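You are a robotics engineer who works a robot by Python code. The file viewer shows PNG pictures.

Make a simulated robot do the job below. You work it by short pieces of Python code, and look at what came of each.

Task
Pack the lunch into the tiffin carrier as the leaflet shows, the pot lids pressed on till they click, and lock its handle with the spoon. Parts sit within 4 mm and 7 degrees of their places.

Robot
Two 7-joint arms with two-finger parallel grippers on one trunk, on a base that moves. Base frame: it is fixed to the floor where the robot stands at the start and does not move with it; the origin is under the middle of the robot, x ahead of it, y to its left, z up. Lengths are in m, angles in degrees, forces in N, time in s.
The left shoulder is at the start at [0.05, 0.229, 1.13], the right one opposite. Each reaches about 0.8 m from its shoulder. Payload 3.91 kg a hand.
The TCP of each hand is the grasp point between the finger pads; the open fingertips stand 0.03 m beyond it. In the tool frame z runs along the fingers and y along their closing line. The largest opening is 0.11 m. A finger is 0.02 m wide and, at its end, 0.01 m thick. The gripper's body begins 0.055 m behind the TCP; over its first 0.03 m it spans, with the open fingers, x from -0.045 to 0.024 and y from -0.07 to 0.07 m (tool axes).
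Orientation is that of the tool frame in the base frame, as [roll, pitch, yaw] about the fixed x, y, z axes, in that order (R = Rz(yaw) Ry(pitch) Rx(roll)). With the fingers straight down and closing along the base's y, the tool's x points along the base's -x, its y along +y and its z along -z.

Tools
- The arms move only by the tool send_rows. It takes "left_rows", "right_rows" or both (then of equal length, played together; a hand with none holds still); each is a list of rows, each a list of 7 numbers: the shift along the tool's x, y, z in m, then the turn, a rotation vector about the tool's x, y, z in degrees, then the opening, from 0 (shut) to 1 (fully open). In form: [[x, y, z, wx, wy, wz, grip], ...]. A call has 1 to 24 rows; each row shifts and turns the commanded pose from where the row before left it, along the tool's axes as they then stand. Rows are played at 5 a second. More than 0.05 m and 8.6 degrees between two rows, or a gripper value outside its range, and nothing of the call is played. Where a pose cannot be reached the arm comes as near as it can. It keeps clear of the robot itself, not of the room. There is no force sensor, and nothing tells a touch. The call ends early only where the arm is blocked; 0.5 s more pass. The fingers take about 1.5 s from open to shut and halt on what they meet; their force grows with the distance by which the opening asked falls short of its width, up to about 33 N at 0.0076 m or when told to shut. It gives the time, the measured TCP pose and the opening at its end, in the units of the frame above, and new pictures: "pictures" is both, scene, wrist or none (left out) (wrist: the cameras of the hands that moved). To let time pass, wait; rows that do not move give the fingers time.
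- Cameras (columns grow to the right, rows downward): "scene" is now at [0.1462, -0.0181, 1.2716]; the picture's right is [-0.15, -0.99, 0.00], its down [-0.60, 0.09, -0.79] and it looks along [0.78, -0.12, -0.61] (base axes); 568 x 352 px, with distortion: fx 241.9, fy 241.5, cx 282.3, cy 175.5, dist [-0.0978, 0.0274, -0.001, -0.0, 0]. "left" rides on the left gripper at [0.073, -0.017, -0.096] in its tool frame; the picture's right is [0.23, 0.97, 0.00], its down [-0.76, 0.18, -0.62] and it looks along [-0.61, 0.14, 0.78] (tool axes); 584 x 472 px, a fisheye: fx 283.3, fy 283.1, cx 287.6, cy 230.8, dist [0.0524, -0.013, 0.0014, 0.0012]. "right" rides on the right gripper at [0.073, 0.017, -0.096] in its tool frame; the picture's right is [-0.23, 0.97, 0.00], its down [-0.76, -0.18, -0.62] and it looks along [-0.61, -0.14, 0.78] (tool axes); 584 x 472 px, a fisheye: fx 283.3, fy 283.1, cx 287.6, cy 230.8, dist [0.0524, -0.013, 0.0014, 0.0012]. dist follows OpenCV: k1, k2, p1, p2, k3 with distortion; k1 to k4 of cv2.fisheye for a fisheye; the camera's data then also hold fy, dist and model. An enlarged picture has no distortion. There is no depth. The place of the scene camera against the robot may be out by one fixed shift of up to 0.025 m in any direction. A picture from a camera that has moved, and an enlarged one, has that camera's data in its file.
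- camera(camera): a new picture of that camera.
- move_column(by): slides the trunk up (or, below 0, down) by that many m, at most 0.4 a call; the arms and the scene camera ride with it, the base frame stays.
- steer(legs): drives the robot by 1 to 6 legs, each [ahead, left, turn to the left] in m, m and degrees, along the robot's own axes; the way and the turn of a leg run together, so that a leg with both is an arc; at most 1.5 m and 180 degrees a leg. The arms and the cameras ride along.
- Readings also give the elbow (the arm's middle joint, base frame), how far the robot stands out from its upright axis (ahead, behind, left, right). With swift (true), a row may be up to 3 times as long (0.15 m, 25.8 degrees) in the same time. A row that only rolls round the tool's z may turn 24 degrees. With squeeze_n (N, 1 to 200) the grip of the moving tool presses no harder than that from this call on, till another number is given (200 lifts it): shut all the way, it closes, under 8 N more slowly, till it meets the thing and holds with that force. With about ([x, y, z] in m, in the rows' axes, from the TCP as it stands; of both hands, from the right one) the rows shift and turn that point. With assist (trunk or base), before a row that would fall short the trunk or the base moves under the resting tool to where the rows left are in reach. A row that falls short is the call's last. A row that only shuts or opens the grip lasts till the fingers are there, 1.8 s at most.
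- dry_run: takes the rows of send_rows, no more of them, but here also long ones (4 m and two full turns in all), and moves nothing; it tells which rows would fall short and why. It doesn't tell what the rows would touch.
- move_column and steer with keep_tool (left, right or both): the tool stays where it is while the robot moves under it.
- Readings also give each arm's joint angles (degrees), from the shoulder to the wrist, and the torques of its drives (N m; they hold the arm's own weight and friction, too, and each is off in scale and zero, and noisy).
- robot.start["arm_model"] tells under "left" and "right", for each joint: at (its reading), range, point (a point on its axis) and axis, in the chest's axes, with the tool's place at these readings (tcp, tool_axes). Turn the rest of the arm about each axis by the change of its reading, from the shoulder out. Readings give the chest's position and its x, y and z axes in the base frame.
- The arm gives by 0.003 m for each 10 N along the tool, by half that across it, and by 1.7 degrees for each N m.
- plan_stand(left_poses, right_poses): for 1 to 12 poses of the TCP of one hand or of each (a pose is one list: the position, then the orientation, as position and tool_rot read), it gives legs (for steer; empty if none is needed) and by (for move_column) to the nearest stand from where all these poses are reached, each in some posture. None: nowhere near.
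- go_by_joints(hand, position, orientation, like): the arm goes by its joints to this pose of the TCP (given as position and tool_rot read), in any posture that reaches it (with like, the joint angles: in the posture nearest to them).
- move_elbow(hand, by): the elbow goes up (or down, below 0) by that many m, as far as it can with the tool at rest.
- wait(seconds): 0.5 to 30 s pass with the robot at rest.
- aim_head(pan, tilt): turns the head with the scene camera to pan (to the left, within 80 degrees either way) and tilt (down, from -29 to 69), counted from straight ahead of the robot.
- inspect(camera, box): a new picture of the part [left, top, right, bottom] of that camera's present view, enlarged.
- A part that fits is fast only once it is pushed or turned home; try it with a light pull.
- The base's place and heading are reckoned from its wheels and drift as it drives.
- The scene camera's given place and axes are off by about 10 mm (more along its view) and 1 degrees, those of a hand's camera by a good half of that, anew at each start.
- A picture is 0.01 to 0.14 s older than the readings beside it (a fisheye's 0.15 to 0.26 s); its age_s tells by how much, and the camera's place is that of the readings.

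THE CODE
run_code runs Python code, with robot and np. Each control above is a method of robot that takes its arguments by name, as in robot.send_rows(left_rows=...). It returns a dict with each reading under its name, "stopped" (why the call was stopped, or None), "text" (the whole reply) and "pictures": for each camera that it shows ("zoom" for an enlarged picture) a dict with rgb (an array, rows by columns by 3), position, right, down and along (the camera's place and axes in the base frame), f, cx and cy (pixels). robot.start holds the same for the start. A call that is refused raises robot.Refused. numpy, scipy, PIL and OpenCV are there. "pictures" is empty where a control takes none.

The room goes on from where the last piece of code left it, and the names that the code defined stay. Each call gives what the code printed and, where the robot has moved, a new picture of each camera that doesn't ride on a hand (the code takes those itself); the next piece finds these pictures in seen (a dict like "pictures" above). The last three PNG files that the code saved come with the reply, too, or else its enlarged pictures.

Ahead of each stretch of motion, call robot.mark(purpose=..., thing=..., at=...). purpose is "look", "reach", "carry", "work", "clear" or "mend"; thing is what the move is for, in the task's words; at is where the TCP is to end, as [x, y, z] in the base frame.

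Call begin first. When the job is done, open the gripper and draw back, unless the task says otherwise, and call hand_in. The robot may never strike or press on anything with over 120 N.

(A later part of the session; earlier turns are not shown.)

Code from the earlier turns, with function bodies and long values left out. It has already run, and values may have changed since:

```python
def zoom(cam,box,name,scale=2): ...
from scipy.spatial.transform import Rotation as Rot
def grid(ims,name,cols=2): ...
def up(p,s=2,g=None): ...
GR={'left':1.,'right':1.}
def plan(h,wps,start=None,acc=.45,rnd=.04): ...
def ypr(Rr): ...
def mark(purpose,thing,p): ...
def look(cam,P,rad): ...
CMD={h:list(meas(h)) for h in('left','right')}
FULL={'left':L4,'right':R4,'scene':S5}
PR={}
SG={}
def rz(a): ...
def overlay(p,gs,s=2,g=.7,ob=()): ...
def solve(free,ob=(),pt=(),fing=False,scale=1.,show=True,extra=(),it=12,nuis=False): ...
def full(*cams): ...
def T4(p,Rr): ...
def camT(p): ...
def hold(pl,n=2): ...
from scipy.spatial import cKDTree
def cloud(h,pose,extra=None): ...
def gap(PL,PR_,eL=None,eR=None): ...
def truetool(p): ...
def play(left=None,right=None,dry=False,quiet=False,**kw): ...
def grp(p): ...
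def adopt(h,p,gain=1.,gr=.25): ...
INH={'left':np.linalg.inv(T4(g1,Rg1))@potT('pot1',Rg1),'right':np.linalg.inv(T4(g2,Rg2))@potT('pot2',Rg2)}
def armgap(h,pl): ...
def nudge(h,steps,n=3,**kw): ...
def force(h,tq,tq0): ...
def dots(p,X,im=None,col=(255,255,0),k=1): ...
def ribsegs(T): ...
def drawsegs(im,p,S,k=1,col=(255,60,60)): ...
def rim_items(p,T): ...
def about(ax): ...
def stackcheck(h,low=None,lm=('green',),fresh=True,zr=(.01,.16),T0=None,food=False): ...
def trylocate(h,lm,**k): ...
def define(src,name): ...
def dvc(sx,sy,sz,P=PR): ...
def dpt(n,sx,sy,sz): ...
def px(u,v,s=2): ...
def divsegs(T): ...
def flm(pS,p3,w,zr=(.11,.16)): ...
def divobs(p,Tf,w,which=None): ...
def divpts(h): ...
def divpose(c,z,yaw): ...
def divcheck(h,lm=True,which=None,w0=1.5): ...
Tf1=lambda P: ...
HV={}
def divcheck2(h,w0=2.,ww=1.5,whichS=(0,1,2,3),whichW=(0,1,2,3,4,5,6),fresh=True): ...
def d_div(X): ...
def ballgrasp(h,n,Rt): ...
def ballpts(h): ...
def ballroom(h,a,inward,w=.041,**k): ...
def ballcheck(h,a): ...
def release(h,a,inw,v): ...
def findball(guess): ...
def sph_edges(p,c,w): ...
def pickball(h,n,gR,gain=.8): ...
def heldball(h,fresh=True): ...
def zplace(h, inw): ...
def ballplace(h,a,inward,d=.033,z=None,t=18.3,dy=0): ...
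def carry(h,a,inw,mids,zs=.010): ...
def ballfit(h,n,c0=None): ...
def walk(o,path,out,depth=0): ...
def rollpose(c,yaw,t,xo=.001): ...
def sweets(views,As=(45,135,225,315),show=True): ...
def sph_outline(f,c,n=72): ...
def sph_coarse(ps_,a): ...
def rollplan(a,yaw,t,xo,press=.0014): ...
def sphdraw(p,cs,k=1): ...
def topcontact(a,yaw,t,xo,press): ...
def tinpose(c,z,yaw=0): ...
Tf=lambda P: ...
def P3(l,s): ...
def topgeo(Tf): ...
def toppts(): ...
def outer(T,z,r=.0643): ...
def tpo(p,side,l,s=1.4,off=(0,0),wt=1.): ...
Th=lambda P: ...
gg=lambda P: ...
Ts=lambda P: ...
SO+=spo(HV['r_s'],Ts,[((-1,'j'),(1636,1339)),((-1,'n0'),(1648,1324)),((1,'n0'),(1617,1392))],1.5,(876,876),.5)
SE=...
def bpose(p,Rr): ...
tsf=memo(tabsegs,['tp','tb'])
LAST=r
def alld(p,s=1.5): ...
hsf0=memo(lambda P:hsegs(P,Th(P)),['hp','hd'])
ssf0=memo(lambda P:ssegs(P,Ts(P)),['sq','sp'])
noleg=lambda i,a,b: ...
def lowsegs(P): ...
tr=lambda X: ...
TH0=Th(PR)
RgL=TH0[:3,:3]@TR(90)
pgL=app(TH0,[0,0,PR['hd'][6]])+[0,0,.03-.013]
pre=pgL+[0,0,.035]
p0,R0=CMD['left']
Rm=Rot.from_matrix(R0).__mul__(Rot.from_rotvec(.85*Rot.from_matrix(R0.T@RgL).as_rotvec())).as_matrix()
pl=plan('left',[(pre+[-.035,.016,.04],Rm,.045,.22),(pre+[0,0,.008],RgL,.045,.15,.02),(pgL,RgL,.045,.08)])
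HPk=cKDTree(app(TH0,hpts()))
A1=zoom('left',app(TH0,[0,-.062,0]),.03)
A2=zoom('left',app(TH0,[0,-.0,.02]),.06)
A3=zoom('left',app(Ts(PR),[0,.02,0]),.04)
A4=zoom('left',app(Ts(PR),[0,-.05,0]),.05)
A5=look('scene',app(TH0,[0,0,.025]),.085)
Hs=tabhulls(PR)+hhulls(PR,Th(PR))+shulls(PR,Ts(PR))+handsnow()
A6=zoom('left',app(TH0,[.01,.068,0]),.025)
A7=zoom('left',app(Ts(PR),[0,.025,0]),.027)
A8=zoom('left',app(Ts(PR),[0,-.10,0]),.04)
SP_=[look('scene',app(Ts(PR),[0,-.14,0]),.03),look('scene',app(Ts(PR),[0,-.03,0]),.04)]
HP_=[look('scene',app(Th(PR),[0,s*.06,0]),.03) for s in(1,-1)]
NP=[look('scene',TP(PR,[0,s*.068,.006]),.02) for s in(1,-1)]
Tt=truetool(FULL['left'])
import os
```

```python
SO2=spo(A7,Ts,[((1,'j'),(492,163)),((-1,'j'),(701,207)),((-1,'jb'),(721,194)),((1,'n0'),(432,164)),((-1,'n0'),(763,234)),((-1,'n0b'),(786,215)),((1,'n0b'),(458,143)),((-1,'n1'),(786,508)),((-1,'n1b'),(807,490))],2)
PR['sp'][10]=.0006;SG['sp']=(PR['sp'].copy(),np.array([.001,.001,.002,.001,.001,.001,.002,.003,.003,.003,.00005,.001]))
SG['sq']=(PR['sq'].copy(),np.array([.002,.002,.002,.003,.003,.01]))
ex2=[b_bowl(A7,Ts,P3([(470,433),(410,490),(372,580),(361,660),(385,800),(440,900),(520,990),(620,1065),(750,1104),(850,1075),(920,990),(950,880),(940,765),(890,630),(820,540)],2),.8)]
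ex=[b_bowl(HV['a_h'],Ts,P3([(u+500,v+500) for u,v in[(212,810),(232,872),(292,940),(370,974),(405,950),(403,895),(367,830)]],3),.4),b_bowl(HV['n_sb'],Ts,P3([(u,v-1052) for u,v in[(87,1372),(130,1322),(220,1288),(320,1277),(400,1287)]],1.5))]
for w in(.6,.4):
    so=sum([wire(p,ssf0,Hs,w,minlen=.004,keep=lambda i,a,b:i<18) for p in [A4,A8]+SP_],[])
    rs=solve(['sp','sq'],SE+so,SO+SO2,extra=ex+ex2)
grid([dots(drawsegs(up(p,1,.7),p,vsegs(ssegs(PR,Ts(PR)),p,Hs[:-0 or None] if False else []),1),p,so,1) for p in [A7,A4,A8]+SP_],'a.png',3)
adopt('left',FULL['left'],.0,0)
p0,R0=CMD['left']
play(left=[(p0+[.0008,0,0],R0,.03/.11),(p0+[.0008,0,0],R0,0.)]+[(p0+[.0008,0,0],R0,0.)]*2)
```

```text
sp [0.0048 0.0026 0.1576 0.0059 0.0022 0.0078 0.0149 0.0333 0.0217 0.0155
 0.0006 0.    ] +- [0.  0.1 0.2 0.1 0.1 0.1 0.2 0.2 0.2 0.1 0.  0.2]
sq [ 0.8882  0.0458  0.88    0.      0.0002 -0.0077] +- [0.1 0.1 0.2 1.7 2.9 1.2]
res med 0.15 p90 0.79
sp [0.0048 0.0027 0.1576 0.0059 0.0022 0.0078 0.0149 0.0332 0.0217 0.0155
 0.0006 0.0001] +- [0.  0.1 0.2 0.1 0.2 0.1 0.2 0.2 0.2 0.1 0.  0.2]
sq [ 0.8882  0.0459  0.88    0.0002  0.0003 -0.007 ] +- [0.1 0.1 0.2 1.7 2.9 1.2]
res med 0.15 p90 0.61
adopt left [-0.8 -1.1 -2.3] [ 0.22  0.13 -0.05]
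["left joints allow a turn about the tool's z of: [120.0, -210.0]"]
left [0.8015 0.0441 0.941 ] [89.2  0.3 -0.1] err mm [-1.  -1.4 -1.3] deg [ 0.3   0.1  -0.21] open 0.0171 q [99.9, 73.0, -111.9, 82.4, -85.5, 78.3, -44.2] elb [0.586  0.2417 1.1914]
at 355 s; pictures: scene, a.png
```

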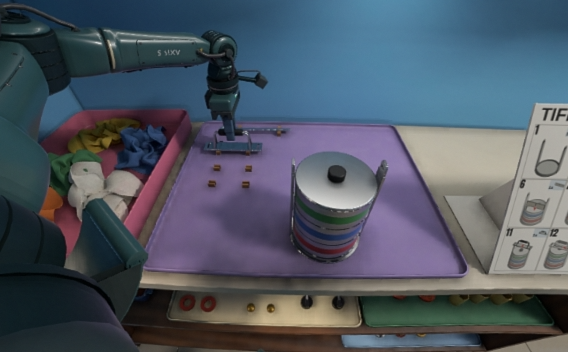

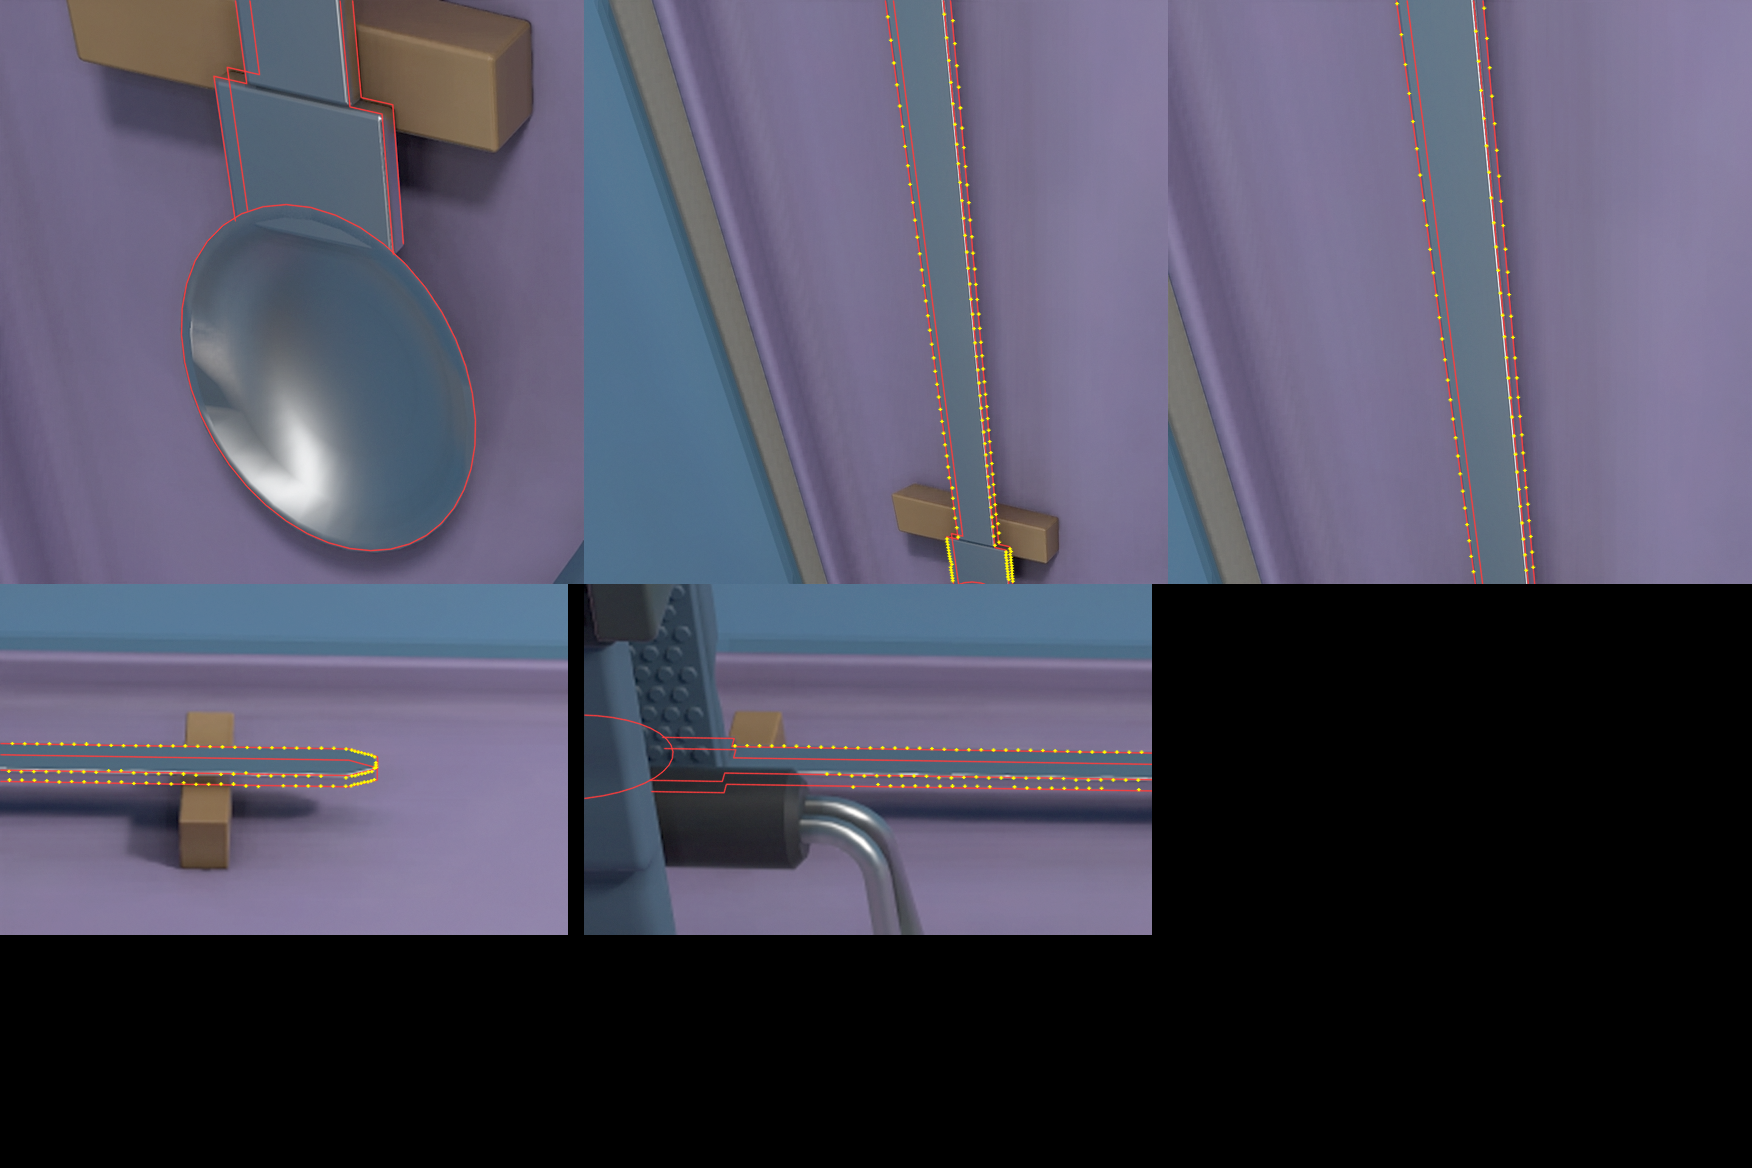

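```python
define('''
def hcheck(T0=None,held=True,ws=(1.5,1,.6,.4),sig=(.002,.008),fresh=True,lm=('tabs',),cams=('left',),name='a.png'):
    if fresh: full('scene',*cams)
    Tb=heldpose('left') if T0 is None else T0
    par('obj',np.zeros(6),[sig[0]]*3+[sig[1]]*3);Tf=lambda P:T4(Tb[:3,3]+P['obj'][:3],Tb[:3,:3]@cv2.Rodrigues(P['obj'][3:])[0])
    hs=memo(lambda P:hsegs(P,Tf(P)),['obj','hd'])
    near=np.linalg.norm(Tb[:3,3]-PR['tp'][:3])<.06;dz=(PR['tp'][2]+.008-Tb[2,3])/2 if near else 0
    ph=[look('scene',app(Tb,[0,s*.066,dz]),.03) for s in(1,-1)]
    for c in cams: ph+=[zoom(c,app(Tb,[0,-.064,dz*.5]),.026),zoom(c,app(Tb,[.005,.068,0]),.028)]
    pg=[look('scene',app(Tb,[0,0,.03]),.06)]+[zoom(c,app(Tb,[0,0,.03]),.055) for c in cams]
    pt=ph if near else [look('scene',TP(PR,[0,s*.068,.006]),.02) for s in(1,-1)]
    ps=[look('scene',app(Ts(PR),[0,-.14,0]),.03),zoom('left',app(Ts(PR),[0,-.02,0]),.05)] if 'spoon' in lm else []
    for w in ws:
        Hs=tabhulls(PR)+hhulls(PR,Tf(PR))+handsnow()+(shulls(PR,Ts(PR)) if ps else [])
        ot=sum([wire(p,tsf,Hs,w) for p in pt]+[wire(p,ssf0,Hs,w,minlen=.004,keep=lambda i,a,b:i<18) for p in ps],[])
        oh=sum([wire(p,hs,Hs,w,keep=noleg) for p in ph+pg[1:]],[])
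        Hh=handsnow()
        for p in pg:
            T=Tf(PR);o=np.linalg.inv(T)@np.r_[fix(p)['position'],1];v=o[[0,2]]-[0,PR['hd'][6]];an=np.arctan2(v[1],v[0]);da=np.arccos(PR['hd'][7]/np.linalg.norm(v))
            for sg in(1,-1):
                x,z=PR['hd'][7]*np.cos(an+sg*da),PR['hd'][6]+PR['hd'][7]*np.sin(an+sg*da);ab=(app(T,[x,-.027,z]),app(T,[x,.027,z]))
                oh+=[(p,(lambda P:hgrip(P,Tf(P))),q[2],.6) for q in wire(p,lambda P:[ab],Hh,w)]
        rs=solve(['obj'],ot+oh,nuis=True,show=False,scale=.7)
    T=Tf(PR);Tt=T4(PR['tp'][:3],rz(PR['tp'][3]));D=np.linalg.inv(Tt)@T
    print('handle',T[:3,3],'rel. seat mm',np.round(1e3*(D[:3,3]-[0,0,PR['hd'][2]]),1),'deg',np.round(Rot.from_matrix(D[:3,:3]).as_euler('xyz',degrees=True),2),'res',round(float(np.median(np.abs(np.concatenate(rs)))),2))
    if held:
        INH['left']=np.linalg.inv(truetool(FULL['left']))@T;print('true-CMD',np.round(1e3*(truetool(FULL['left'])[:3,3]-CMD['left'][0]),1),'inh',np.round(1e3*INH['left'][:3,3],1),np.round(Rot.from_matrix(TR(90)@INH['left'][:3,:3]).as_euler('xyz',degrees=True),2))
    grid([dots(drawsegs(drawsegs(up(p,1,.7),p,vsegs(hsegs(PR,T),p,Hs),1),p,vsegs(tabsegs(PR),p,Hs),1,(60,255,60)),p,ot+oh,1) for p in ph[:2]+pg[:1]+ph[2:4]+pg[1:2]+ph[4:]+pg[2:]],name,3)
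    global HPICS;HPICS=ph+pg
    return T
''','hcheck')
T=hcheck(Th(PR),lm=('tabs','spoon'),sig=(.001,.006))
def hpose(d,yaw=0):
    Tm=T4(TP(PR,np.array(d)+[0,0,PR['hd'][2]]),rz(PR['tp'][3]+np.radians(yaw)))@np.linalg.inv(INH['left']);return Tm[:3,3],Tm[:3,:3]
p0,R0=CMD['left'];e=hpose([0,0,.026])
pl=plan('left',[(p0+[0,0,.04],R0,None,.12,.02),(np.array([.70,-.045,1.12]),e[1],None,.24,.08),(e[0]+[.012,.012,.014],e[1],None,.2,.012),(e[0],e[1],None,.06)])
HX=app(INH['left'],hpts());RP=[(CMD['right'][0],CMD['right'][1],GR['right'])]
print(cargap('left',pl,HX),gap(pl,RP,HX),armgap('left',pl));play(left=pl,dry=True)
```

```text
handle [0.8021 0.0453 0.8817] rel. seat mm [ 250.2  222.3 -154. ] deg [-0.01  0.09 -0.34] res 0.12
true-CMD [-0.8 -0.2 -1.3] inh [ 0.1 -0.4 59.3] [-0.16 -0.06 -0.02]
[202, 200, 183, 153, 121, 87, 54, 24, 14, 17, 20, 19, 14, 7] [516, 511, 494, 456, 418, 380, 343, 308, 270, 231, 196, 178, 169, 161] [295, 301, 298, 291, 289, 289, 286, 282, 276, 272, 270, 268, 263, 257]
every row is in reach
at 355 s; pictures: scene, a.png
```

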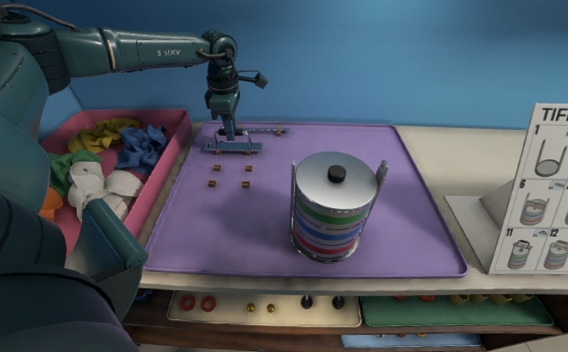

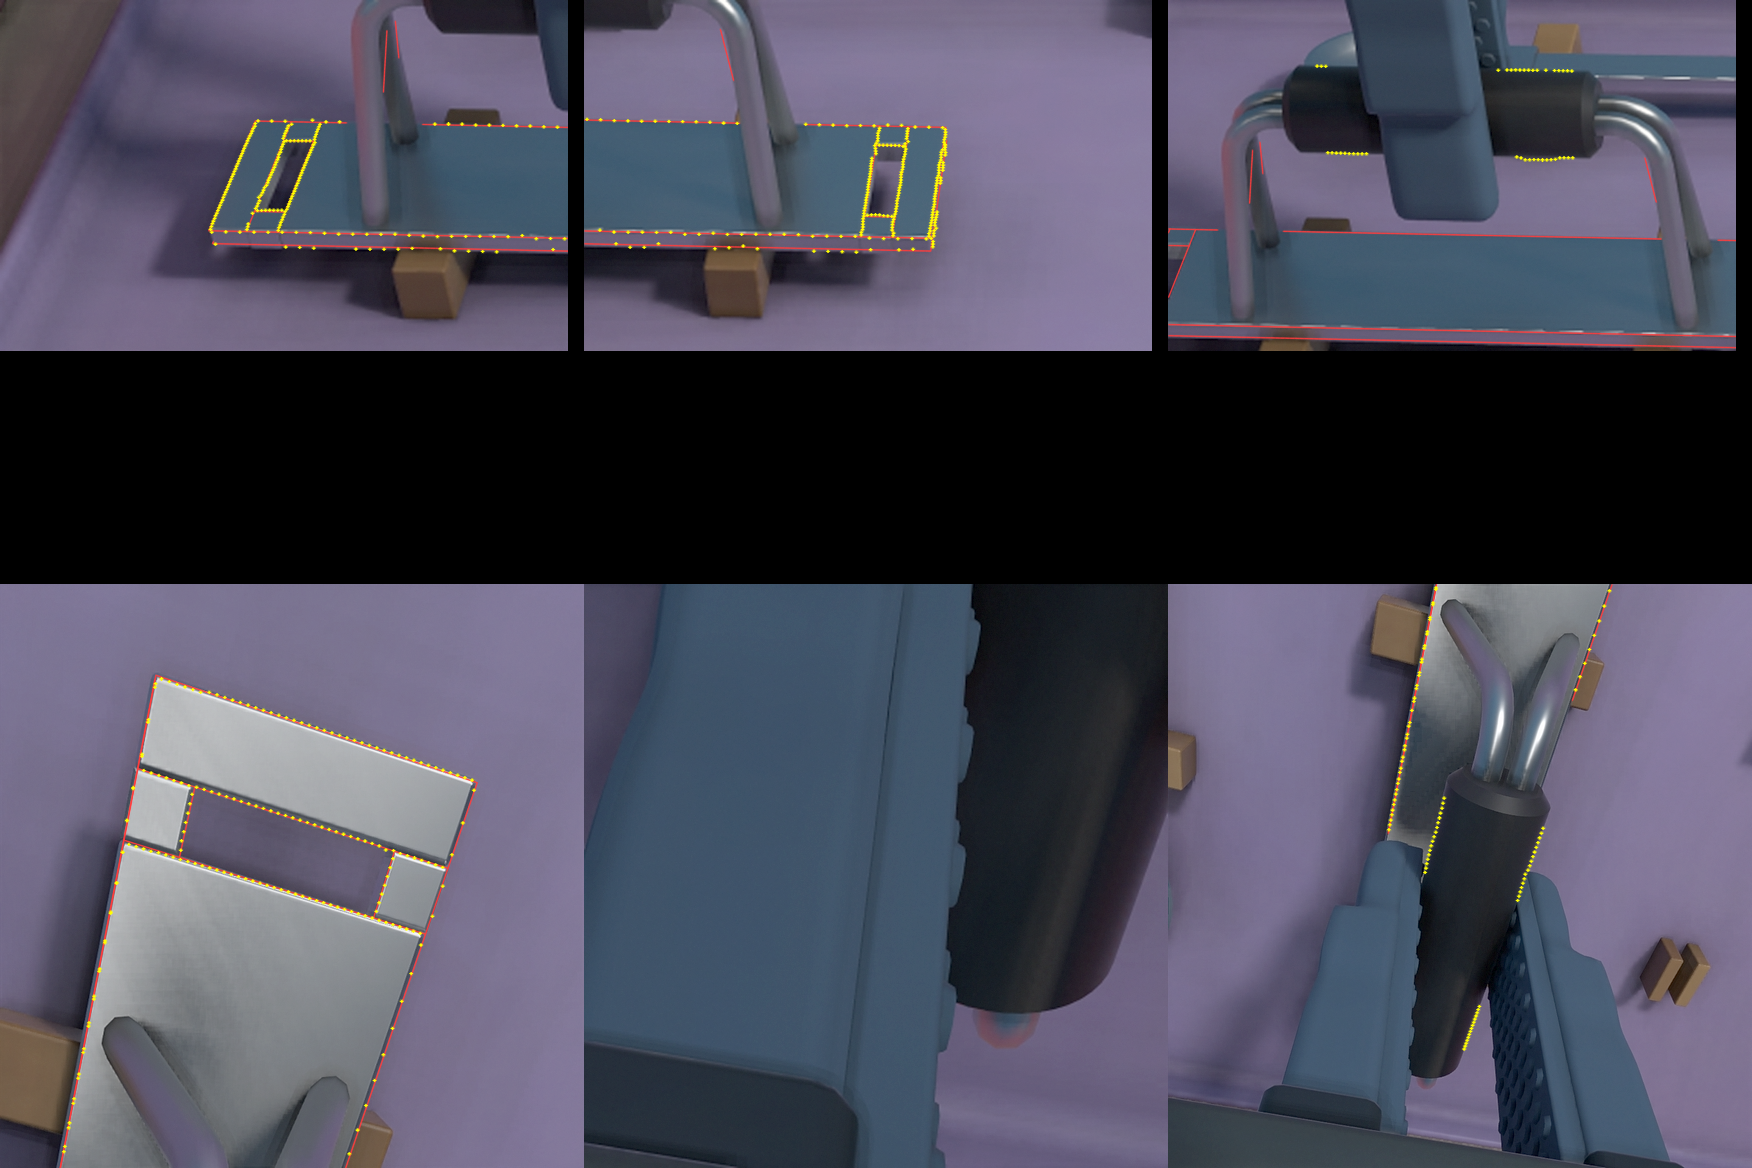

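```python
pl=plan('left',[(p0+[0,0,.04],R0,None,.12,.02),(np.array([.705,-.04,1.138]),e[1],None,.24,.08),(e[0]+[.012,.012,.016],e[1],None,.2,.012),(e[0],e[1],None,.06)])
print(cargap('left',pl,HX))
mark('carry','handle',hpose([0,0,0])[0])
play(left=hold(pl,3))
T=hcheck(ws=(2,1.5,1,.6,.4))
```

```text
[202, 200, 183, 154, 124, 92, 60, 35, 24, 24, 24, 21, 14, 7]
["left joints allow a turn about the tool's z of: [190.0, -180.0]"]
left [ 0.5516 -0.1786  1.1207] [89.9  0.3 -0. ] err mm [ 1.6 -3.3 -0.2] deg [ 0.14 -0.06  0.27] open 0.0171 q [116.9, 45.3, -97.4, 112.8, -68.1, 94.0, 15.1] elb [0.6124 0.1174 1.2843]
handle [ 0.5517 -0.176   1.0628] rel. seat mm [ 1.3 -0.8 27.1] deg [0.4  0.06 0.27] res 0.12
true-CMD [ 1.4 -1.1  1.3] inh [ 0.  -0.2 59.4] [-0.01  0.09  0.14]
at 359 s; pictures: scene, a.png
```

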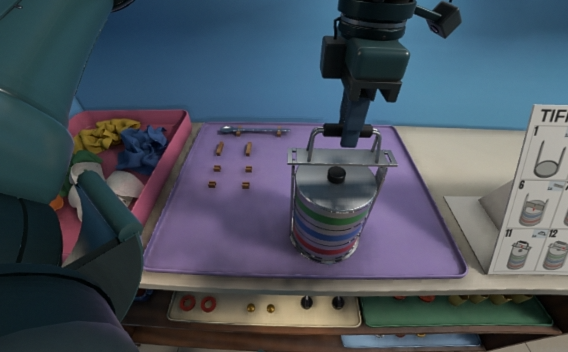

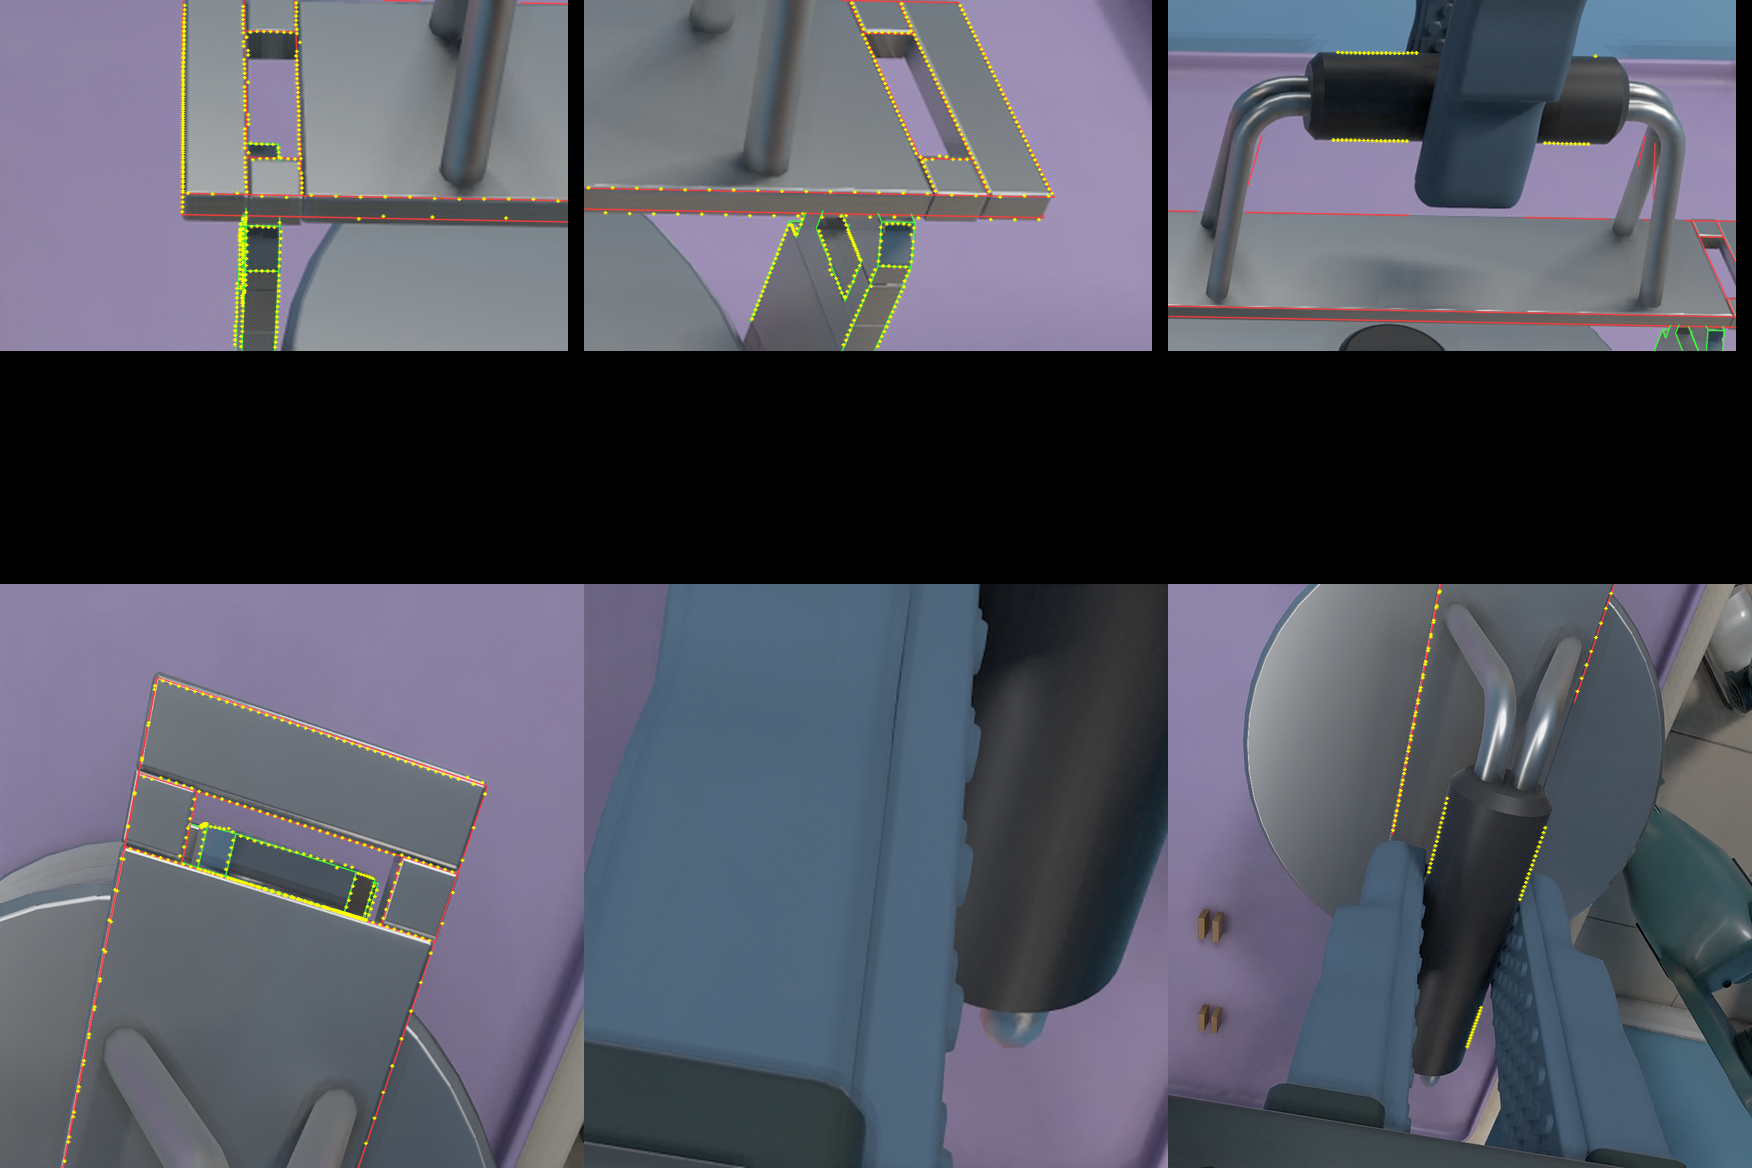

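```python
adopt('left',FULL['left'],.95,.6)
tq0=np.array(LAST['left_joint torques'])
a=hpose([0,0,.0215]);b=hpose([0,0,.0135])
play(left=hold(plan('left',[(a[0],a[1],None,.02,.001),(b[0],b[1],None,.015)]),3))
print(force('left',LAST['left_joint torques'],tq0))
T=hcheck(ws=(1.5,1,.6,.4))
```

```text
adopt left [ 1.4 -1.1  1.3] [ 0.25 -0.09  0.11]
["left joints allow a turn about the tool's z of: [190.0, -170.0]"]
left [ 0.5482 -0.1757  1.1086] [89.3 -0.1  0.2] err mm [-1.9 -0.4  0. ] deg [-0.11 -0.11 -0.17] open 0.0171 q [116.8, 46.2, -99.1, 114.8, -69.1, 91.6, 15.1] elb [0.6123 0.1234 1.2828]
[-0.6  2.9 -1.6]
handle [ 0.5499 -0.1756  1.0491] rel. seat mm [-0.5 -0.4 13.5] deg [-0.08  0.05 -0.22] res 0.25
true-CMD [-0.5 -0.5 -0.2] inh [-0.3 -0.2 59.2] [0.08 0.13 0.14]
at 361 s; pictures: scene, a.png
```

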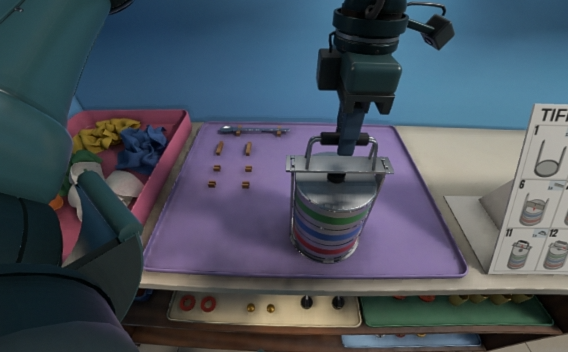

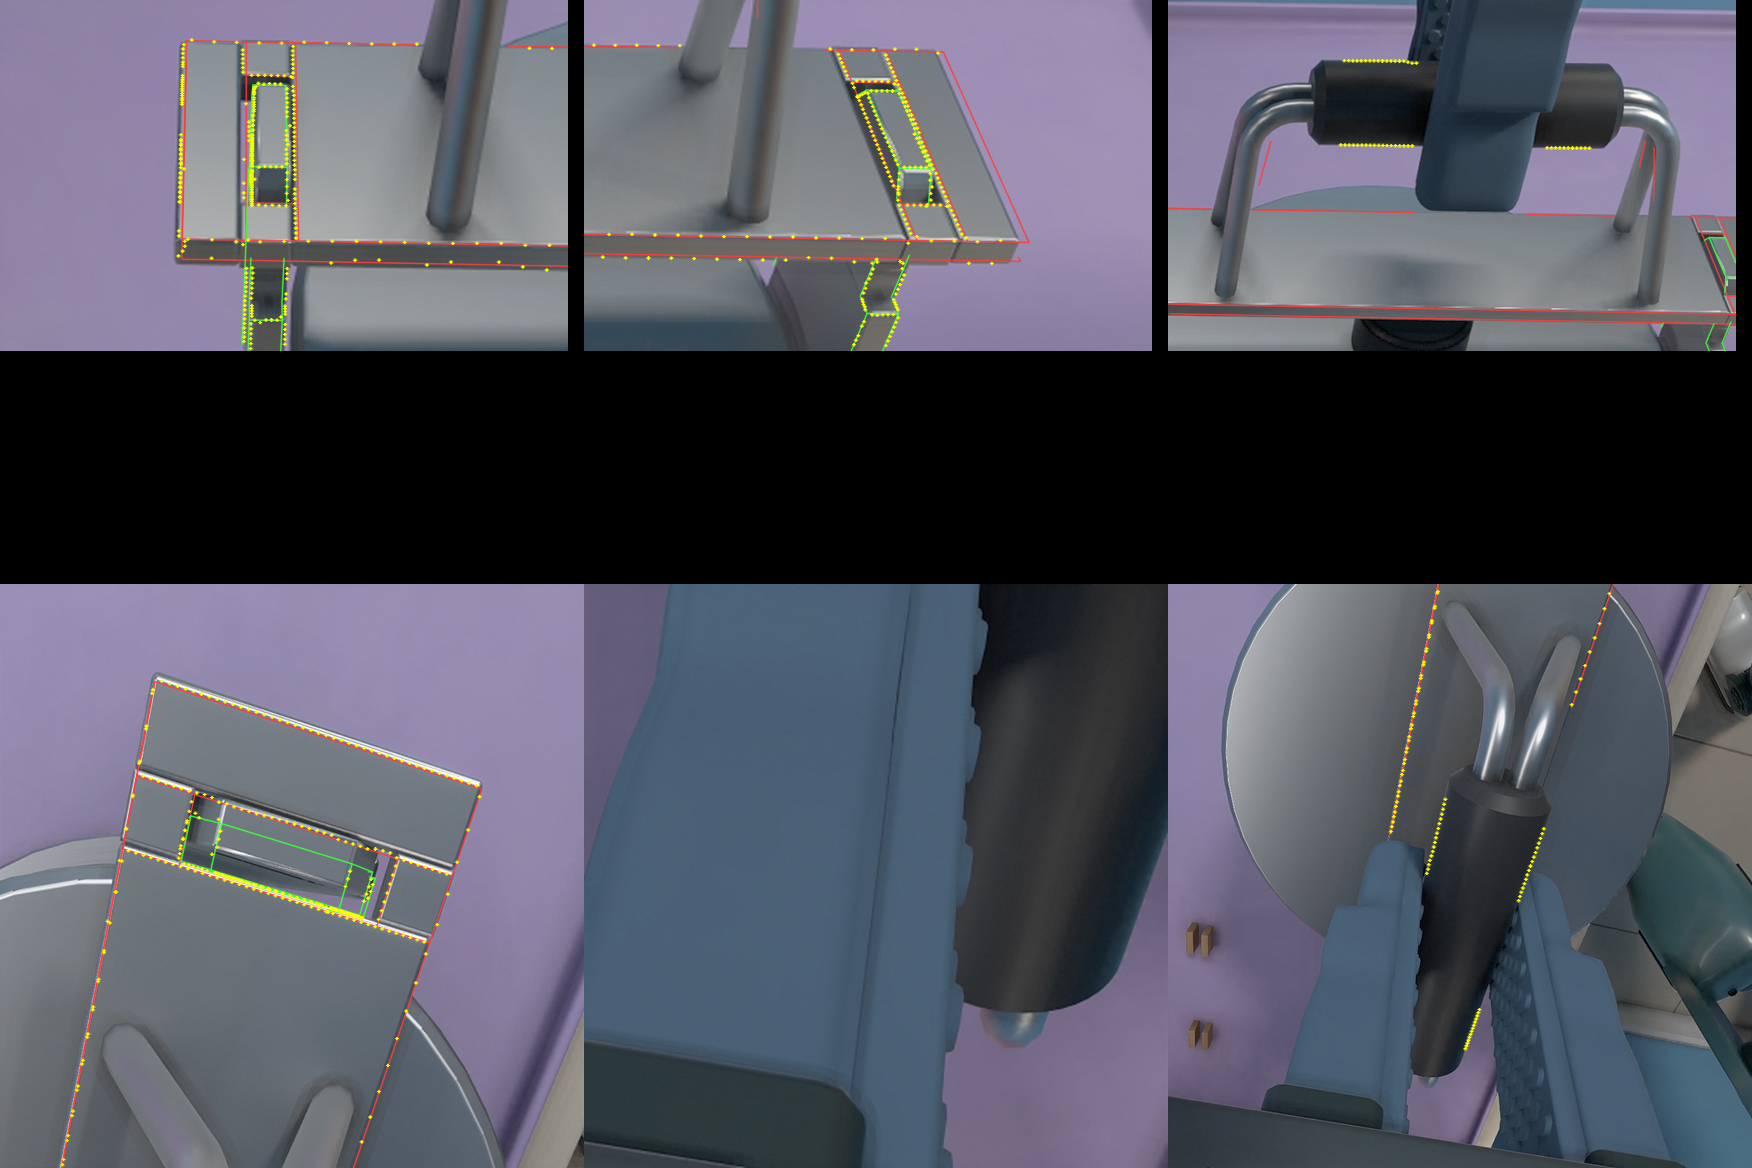

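```python
gL=grp(FULL['left']);PR[gL][:3]+=camT(FULL['left'])[:3,:3].T@np.array([0,.0015,0])
gS=grp(FULL['scene']);
T0=T.copy();T0[1,3]+=.0011
T=hcheck(T0,fresh=False,ws=(.5,.4,.4))
grid([up(p,1.5,.7) for p in HPICS[:3]],'b.png',2)
```

```text
handle [ 0.55   -0.1744  1.0493] rel. seat mm [-0.5  0.8 13.6] deg [-0.22  0.03 -0.22] res 0.15
true-CMD [-0.4  1.1  0.1] inh [ 0.1 -0.2 59.4] [-0.08  0.1   0.14]
at 361 s; pictures: a.png, b.png
```

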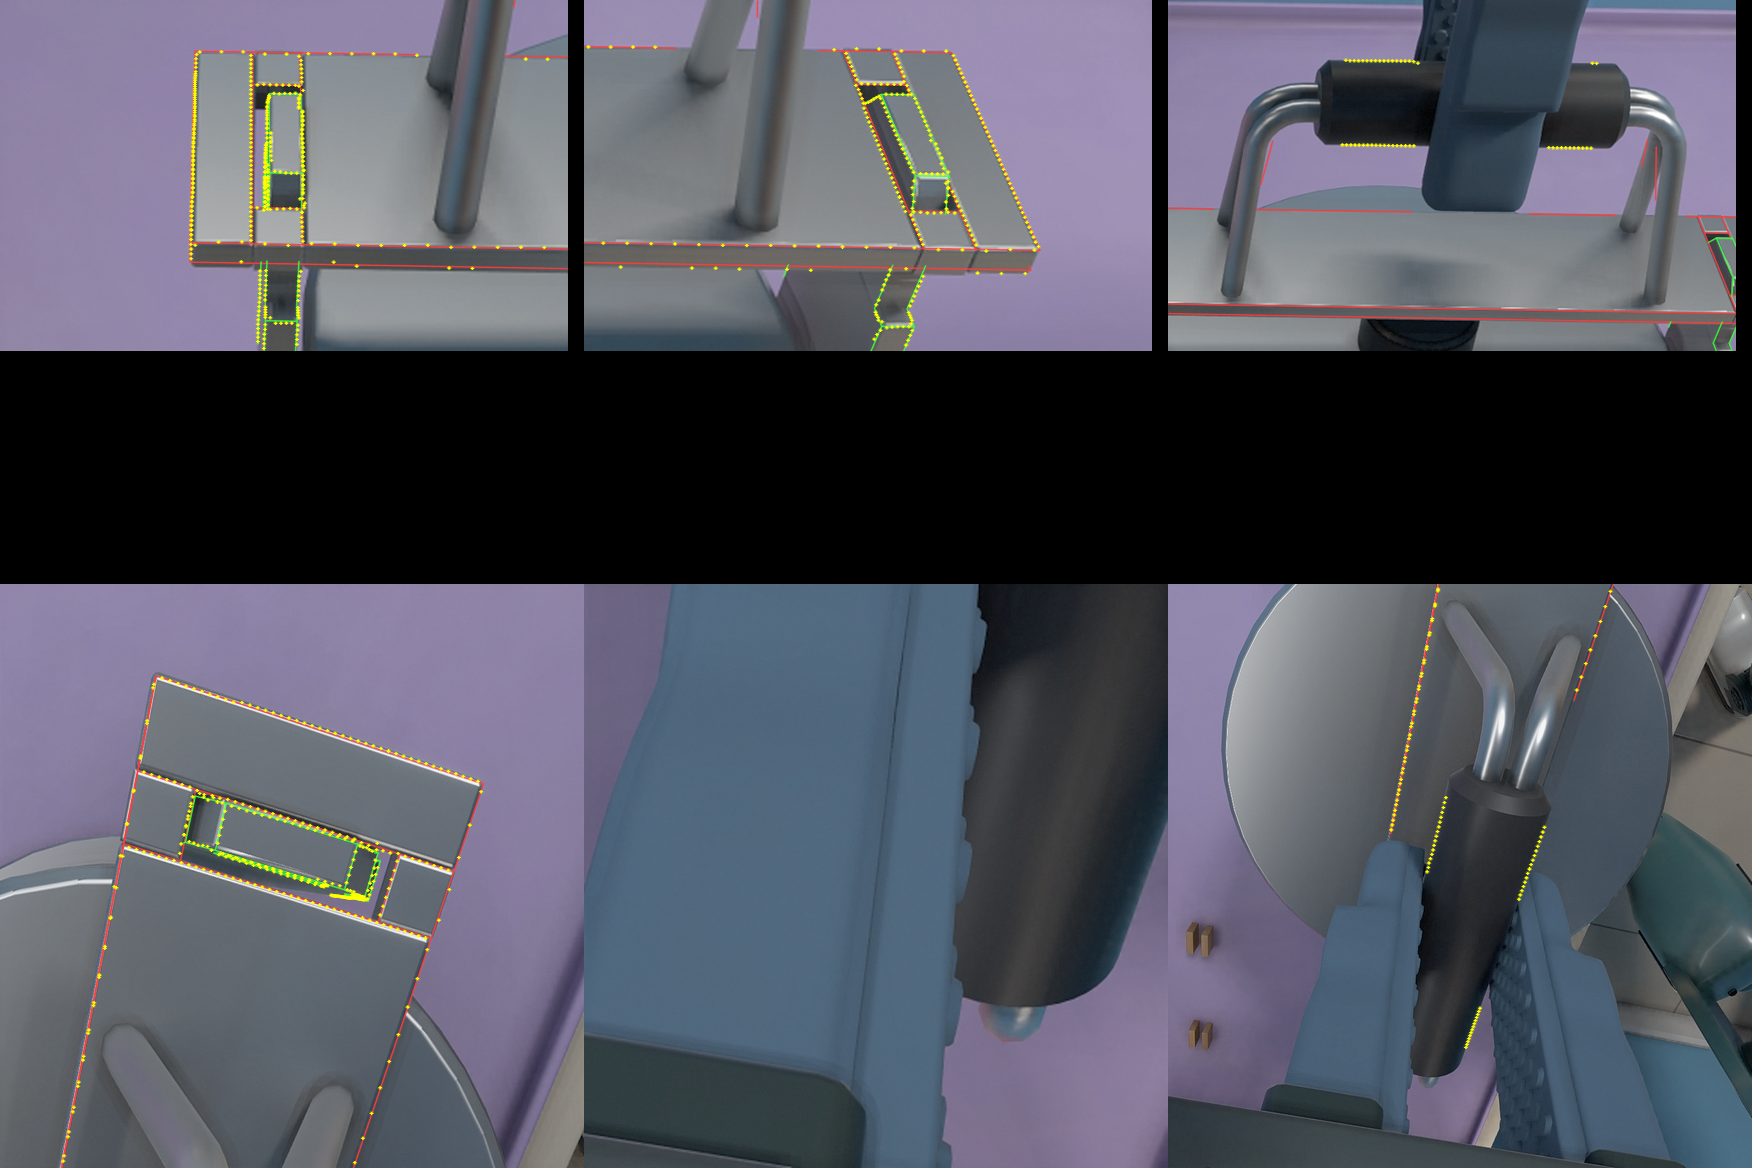

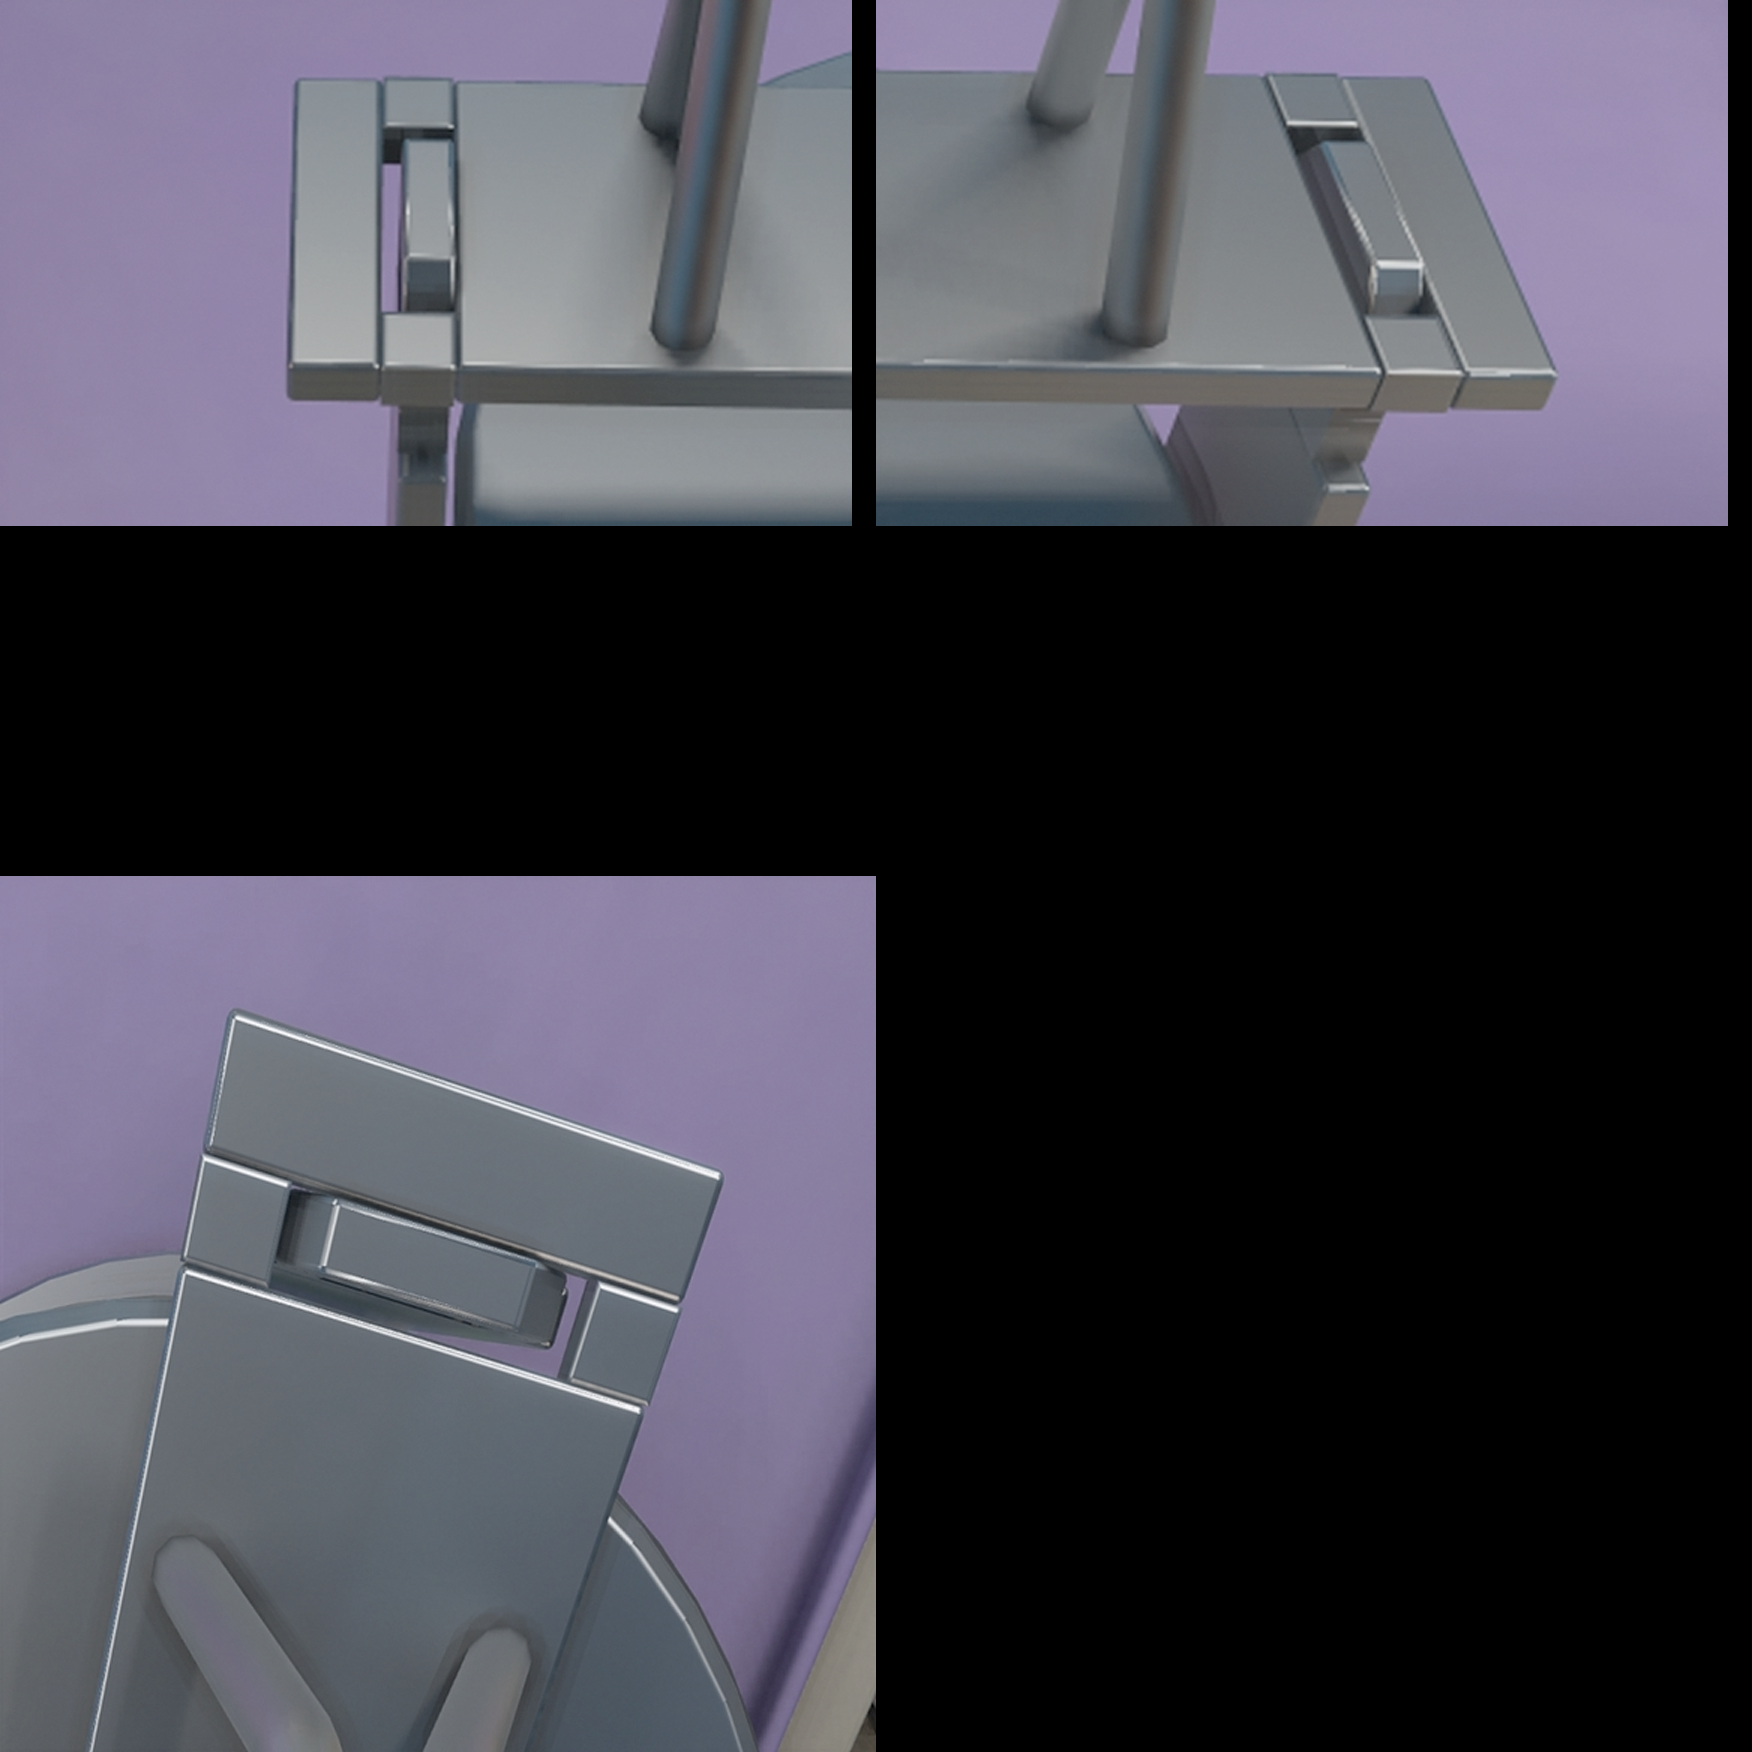

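```python
tq0=np.array(LAST['left_joint torques'])
nudge('left',[([.0003,-.0006,-.002],.02),([.0003,-.0006,-.0148],.02)],n=2)
print(force('left',LAST['left_joint torques'],tq0))
full('scene','left')
T0=T4(TP(PR,[0,0,.0035]),rz(PR['tp'][3]))
T=hcheck(T0,fresh=False,ws=(1,.6,.4,.4))
grid([up(p,1.5,.7) for p in HPICS[:3]],'b.png',2)
```

```text
["left joints allow a turn about the tool's z of: [190.0, -160.0]"]
left [ 0.5478 -0.1761  1.0949] [89.4  0.1  0.1] err mm [-2.6 -0.3  1.1] deg [ 0.09 -0.01 -0.07] open 0.0171 q [115.4, 46.1, -99.8, 115.4, -70.6, 90.6, 15.5] elb [0.6124 0.1185 1.2773]
[-1.3 -3.5 -4.2]
handle [ 0.55   -0.1757  1.0365] rel. seat mm [-0.4 -0.4  0.9] deg [ 0.08 -0.2  -0.37] res 0.22
true-CMD [-1.1 -0.4  1.2] inh [-0.4 -0.7 58.4] [-0.12 -0.18 -0.08]
at 362 s; pictures: scene, a.png, b.png
```

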